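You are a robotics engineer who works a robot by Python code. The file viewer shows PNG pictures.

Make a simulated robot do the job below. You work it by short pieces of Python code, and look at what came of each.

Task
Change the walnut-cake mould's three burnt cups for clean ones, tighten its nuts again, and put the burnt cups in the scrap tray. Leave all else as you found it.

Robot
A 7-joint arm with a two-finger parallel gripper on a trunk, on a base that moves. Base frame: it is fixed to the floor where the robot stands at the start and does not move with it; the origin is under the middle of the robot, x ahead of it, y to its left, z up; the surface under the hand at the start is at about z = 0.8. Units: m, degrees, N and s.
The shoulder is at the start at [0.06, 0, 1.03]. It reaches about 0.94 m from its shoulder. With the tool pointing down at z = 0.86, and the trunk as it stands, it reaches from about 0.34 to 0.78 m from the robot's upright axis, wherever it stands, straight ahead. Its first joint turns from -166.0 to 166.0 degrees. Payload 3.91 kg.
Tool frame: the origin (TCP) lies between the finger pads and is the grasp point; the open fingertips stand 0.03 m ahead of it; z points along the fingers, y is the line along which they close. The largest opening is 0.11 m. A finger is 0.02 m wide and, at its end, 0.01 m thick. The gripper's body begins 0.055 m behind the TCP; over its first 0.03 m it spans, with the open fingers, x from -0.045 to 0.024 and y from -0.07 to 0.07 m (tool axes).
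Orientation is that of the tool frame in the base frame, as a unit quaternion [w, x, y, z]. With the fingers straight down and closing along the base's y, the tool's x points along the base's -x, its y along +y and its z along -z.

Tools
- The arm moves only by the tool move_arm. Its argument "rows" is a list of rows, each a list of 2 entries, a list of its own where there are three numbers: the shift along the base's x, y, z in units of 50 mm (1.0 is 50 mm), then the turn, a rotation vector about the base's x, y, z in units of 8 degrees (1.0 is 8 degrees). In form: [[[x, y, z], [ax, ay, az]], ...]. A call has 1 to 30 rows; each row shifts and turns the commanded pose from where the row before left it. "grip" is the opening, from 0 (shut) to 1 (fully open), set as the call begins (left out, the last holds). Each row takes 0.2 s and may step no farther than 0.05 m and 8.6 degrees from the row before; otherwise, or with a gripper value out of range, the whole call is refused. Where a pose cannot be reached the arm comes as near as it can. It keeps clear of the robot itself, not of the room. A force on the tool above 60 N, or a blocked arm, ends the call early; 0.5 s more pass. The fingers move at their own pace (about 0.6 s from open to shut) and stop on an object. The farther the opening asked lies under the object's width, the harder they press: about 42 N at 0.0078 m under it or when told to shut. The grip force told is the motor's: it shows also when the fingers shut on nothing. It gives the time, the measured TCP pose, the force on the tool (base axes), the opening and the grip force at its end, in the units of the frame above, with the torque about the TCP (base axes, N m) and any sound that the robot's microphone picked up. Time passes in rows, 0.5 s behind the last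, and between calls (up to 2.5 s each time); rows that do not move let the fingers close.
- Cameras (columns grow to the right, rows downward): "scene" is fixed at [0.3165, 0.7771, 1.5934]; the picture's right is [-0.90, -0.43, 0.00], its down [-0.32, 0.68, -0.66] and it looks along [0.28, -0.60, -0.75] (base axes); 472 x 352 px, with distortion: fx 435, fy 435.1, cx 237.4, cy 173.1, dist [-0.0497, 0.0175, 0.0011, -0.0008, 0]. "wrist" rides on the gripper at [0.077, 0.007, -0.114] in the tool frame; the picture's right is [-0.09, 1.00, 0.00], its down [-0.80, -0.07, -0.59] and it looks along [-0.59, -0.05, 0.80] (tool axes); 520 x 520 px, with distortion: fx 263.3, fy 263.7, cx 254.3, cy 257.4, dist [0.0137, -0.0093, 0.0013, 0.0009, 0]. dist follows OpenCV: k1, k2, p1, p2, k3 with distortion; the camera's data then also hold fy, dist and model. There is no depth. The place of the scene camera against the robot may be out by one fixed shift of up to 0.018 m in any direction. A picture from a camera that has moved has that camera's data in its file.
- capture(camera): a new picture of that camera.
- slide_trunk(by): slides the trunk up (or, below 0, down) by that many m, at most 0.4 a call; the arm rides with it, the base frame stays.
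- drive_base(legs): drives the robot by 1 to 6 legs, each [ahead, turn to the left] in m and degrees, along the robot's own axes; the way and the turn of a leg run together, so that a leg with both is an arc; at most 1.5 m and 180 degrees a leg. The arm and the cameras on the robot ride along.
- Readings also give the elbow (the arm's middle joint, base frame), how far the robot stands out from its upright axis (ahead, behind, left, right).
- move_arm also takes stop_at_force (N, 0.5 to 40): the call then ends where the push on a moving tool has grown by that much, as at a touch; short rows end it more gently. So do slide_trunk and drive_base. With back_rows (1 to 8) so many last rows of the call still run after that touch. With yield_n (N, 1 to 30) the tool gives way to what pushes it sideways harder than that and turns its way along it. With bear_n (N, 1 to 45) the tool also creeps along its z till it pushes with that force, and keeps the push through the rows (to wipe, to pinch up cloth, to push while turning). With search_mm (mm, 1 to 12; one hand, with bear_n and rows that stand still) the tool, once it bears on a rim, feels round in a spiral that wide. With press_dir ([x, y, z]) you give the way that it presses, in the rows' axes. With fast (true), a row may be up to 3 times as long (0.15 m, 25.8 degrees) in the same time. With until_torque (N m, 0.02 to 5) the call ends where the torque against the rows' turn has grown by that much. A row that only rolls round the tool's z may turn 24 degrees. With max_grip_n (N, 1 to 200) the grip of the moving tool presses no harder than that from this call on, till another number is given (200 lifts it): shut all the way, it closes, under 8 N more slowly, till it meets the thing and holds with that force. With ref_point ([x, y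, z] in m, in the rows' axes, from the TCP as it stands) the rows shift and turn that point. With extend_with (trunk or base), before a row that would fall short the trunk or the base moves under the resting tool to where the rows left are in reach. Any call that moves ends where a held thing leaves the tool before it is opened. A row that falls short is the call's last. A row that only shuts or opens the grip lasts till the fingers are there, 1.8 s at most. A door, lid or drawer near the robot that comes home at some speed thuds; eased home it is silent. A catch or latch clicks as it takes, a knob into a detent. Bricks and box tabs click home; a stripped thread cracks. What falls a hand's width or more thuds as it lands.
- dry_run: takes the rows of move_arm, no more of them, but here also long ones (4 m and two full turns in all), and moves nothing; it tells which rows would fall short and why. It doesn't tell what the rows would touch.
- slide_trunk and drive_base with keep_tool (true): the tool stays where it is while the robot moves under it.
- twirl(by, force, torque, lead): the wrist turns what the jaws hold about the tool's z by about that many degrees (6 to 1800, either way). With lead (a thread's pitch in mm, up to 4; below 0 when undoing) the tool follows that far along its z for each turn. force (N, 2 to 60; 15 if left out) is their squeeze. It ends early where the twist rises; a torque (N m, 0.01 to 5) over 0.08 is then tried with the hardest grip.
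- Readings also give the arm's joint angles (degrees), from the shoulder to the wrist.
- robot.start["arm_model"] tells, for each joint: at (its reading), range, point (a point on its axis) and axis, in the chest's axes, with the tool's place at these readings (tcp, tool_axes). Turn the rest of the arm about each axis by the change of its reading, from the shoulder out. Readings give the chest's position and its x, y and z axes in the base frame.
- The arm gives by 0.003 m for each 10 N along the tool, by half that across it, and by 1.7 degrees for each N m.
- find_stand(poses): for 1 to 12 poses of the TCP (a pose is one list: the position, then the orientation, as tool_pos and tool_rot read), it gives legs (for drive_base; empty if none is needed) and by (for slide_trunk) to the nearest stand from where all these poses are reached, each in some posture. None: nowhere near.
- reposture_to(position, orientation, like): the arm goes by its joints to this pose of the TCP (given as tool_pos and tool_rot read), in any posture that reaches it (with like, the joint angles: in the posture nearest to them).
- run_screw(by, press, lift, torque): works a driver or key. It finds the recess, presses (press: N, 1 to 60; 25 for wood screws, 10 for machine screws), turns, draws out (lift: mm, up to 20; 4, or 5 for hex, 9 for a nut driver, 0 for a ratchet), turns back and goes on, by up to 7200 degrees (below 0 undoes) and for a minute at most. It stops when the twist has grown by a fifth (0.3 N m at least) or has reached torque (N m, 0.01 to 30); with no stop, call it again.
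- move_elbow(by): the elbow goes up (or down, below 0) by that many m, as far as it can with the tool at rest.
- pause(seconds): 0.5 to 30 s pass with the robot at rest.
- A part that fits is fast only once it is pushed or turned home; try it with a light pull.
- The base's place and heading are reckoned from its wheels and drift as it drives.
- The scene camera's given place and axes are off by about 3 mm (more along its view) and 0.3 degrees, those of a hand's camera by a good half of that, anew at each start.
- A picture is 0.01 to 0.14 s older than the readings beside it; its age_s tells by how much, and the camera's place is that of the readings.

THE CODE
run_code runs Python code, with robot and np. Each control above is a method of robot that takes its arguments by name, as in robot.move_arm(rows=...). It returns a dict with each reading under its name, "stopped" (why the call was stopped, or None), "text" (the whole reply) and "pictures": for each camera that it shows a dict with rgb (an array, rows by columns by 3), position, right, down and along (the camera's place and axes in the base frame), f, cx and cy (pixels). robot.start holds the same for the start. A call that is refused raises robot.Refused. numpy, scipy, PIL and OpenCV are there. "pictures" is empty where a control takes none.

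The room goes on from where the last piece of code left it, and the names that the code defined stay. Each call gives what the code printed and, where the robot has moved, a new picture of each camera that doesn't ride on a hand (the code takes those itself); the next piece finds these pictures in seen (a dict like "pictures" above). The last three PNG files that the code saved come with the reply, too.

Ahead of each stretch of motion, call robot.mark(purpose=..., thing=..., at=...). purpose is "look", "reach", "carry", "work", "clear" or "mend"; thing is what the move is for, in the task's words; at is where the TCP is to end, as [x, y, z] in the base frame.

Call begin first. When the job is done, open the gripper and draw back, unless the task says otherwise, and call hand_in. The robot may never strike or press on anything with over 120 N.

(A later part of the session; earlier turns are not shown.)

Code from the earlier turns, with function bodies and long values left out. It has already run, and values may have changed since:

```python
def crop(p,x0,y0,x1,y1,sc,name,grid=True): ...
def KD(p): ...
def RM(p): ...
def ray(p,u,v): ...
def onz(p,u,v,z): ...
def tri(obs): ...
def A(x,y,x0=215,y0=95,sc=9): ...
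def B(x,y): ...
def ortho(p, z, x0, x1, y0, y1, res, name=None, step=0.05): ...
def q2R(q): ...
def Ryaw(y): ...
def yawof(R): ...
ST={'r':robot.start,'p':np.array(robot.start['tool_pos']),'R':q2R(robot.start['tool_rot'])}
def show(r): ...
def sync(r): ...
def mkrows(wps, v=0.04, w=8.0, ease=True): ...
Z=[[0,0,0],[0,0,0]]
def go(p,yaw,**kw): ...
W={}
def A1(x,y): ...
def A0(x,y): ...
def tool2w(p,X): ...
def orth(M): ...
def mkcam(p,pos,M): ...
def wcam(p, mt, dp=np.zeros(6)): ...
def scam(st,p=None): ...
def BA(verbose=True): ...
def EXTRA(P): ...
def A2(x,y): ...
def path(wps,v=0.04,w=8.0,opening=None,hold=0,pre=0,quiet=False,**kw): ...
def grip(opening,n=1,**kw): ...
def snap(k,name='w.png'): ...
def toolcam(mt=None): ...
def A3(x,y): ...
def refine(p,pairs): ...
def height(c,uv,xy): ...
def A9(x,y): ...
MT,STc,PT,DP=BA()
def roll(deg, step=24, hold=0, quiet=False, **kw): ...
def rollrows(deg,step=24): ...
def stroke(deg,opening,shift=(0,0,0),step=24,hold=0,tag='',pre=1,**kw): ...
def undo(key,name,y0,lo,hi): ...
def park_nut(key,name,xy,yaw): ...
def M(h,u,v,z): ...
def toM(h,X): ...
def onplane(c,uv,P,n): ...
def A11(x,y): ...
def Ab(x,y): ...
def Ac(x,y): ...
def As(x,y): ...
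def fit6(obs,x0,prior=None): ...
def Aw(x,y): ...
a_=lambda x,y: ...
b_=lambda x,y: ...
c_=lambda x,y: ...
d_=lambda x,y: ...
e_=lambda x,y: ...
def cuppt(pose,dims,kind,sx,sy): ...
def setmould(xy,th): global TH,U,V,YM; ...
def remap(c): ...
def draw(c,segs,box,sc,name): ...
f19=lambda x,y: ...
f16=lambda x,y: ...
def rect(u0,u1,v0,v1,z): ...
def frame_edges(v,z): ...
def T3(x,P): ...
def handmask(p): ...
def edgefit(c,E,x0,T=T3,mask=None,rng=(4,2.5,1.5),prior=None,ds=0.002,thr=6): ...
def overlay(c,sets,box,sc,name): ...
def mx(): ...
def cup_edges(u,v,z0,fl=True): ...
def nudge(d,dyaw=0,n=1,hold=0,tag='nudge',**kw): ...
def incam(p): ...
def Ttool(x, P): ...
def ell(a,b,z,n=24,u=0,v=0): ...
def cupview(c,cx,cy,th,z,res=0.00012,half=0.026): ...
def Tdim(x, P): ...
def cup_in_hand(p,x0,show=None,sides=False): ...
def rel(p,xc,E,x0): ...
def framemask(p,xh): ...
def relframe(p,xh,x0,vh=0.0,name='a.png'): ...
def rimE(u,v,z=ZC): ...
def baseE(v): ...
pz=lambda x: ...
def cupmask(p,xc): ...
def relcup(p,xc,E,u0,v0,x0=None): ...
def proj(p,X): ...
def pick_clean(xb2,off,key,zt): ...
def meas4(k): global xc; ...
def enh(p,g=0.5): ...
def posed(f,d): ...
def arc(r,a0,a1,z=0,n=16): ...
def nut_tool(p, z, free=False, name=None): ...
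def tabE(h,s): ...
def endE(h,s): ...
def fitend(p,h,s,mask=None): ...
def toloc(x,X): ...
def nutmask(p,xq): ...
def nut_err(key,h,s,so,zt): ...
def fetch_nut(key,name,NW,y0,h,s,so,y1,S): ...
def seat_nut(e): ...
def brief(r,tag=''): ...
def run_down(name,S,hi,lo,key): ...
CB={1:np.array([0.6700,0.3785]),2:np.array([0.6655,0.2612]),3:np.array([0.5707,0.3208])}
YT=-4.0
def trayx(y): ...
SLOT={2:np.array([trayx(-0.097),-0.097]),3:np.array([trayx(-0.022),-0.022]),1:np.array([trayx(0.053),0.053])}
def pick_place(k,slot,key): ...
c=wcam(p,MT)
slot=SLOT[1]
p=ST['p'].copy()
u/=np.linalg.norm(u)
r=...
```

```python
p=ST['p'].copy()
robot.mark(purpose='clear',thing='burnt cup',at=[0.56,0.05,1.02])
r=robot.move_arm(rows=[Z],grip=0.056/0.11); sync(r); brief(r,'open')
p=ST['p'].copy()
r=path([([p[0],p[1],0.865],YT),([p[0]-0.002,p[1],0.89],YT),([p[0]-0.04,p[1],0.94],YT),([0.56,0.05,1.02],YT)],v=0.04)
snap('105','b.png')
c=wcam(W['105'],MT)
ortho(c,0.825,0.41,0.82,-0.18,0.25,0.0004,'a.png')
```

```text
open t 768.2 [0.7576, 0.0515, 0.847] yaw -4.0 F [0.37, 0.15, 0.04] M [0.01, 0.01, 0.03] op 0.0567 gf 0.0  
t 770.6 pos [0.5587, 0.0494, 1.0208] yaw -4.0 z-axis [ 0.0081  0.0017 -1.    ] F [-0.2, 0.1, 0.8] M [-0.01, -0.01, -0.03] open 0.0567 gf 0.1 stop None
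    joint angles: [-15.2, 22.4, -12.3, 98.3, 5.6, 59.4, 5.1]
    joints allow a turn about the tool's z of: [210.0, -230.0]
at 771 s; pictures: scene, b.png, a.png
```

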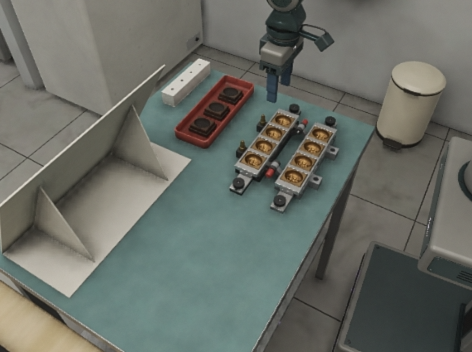

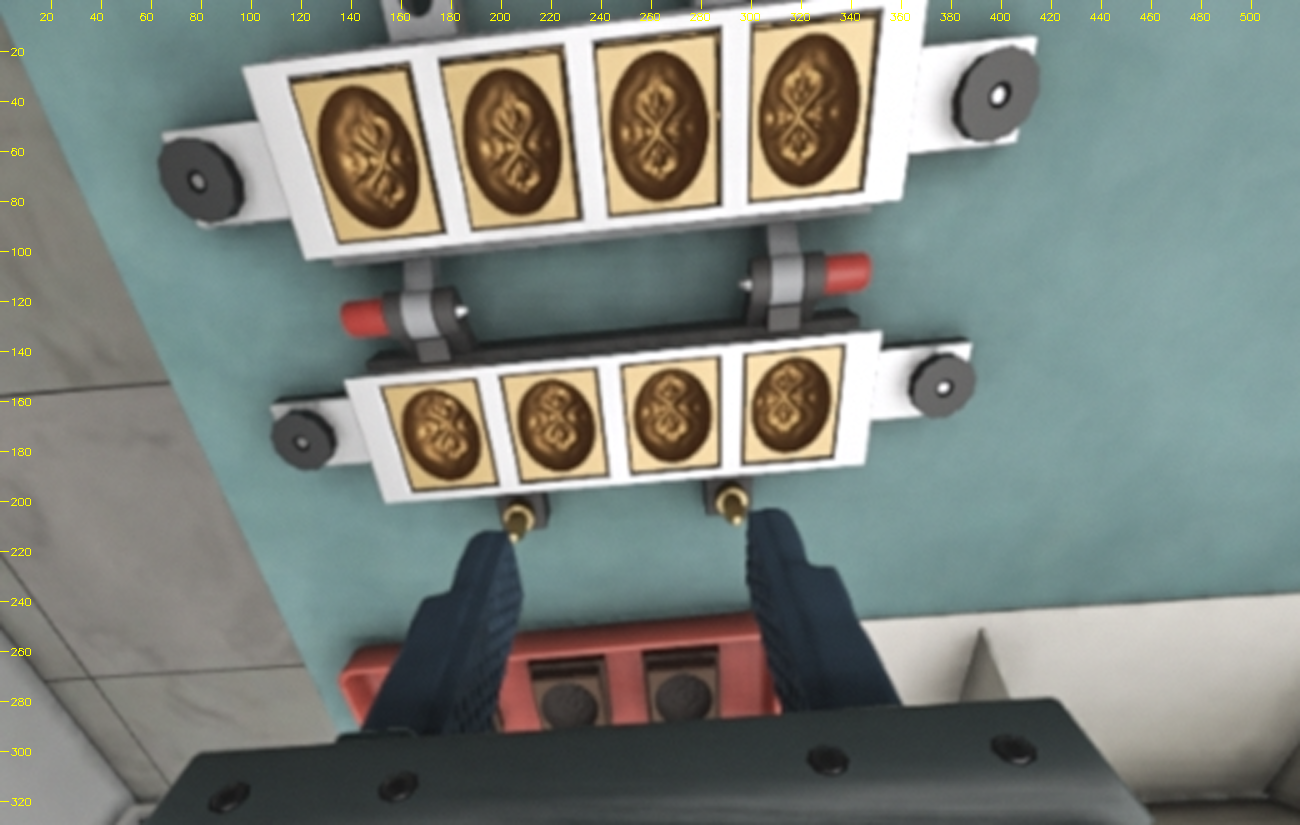

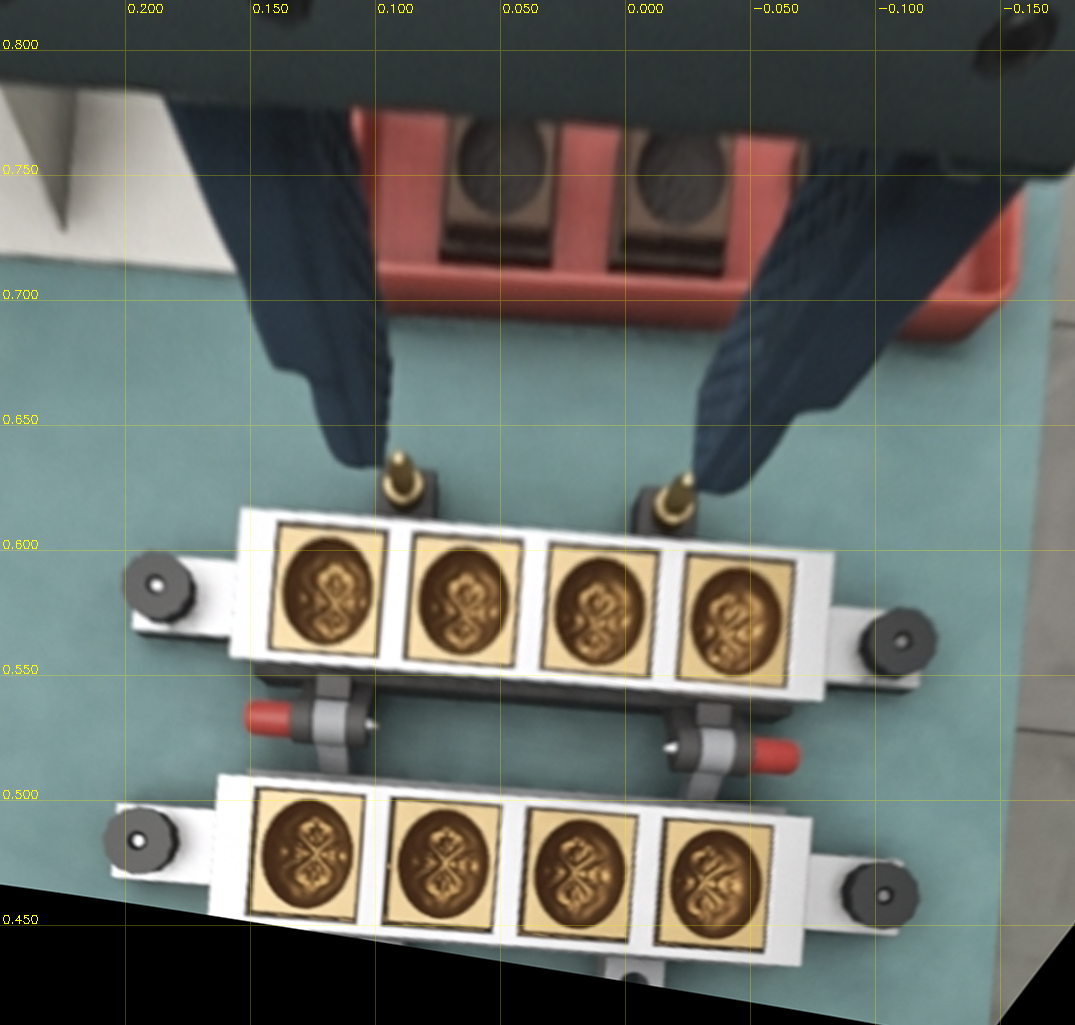

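```python
crop(robot.start['pictures']['scene'],140,40,380,260,4,'a.png')
crop(seen['scene'],140,40,380,260,4,'b.png')
```

```text
at 771 s; pictures: a.png, b.png
```

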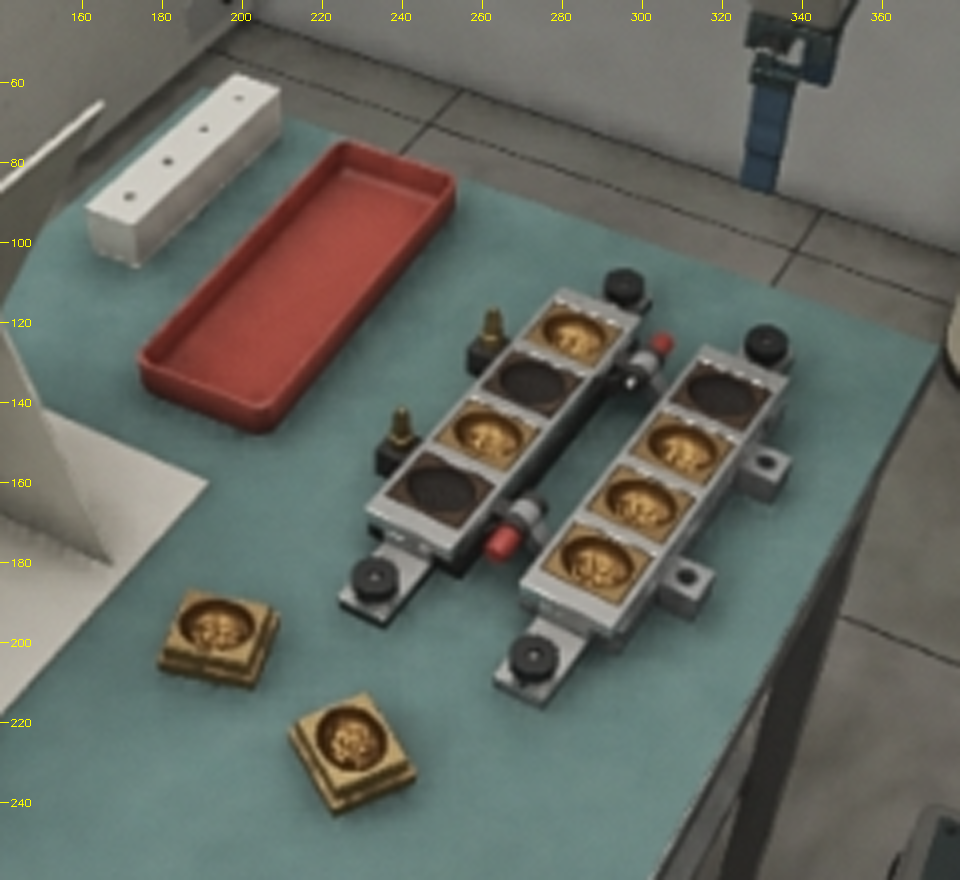

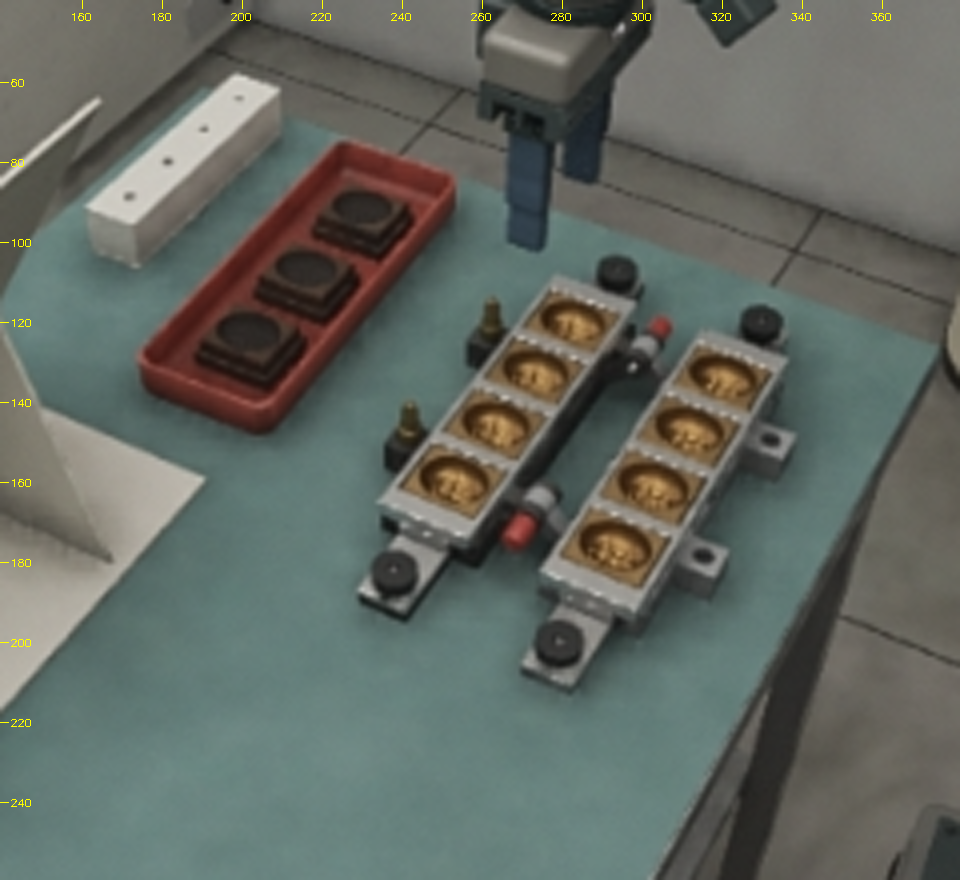

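```python
import cv2
a=robot.start['pictures']['scene']['rgb'].astype(np.float32).mean(2); b=seen['scene']['rgb'].astype(np.float32).mean(2)
def shift(x0,y0,x1,y1):
    wm=np.eye(2,3,dtype=np.float32)
    cc,wm=cv2.findTransformECC(a[y0:y1,x0:x1].copy(),b[y0:y1,x0:x1].copy(),wm,cv2.MOTION_TRANSLATION,(3,100,1e-6),None,1)
    return np.round(wm[:,2],2),round(cc,3)
print('stand corner',shift(170,150,200,178)); print('stand near corner',shift(50,275,90,310)); print('stand top',shift(140,58,160+2,95)); print('gusset',shift(25,180,100,265))
print('block',shift(168,55,212,85)); print('tray end',shift(172,132,215,150)); print('bin',shift(380,55,450,150))
```

```text
stand corner (array([-0.65, -0.73], dtype=float32), 0.996)
stand near corner (array([ 0.3 , -0.48], dtype=float32), 0.921)
stand top (array([-1.48, -0.03], dtype=float32), 0.889)
gusset (array([ 0.19, -0.5 ], dtype=float32), 0.981)
block (array([-0.  , -0.01], dtype=float32), 1.0)
tray end (array([0.48, 0.75], dtype=float32), 0.494)
bin (array([0.03, 0.  ], dtype=float32), 0.999)
at 771 s; pictures: none, as the robot has not moved
```

Request:
hand_in()

```text
Handed in.
```

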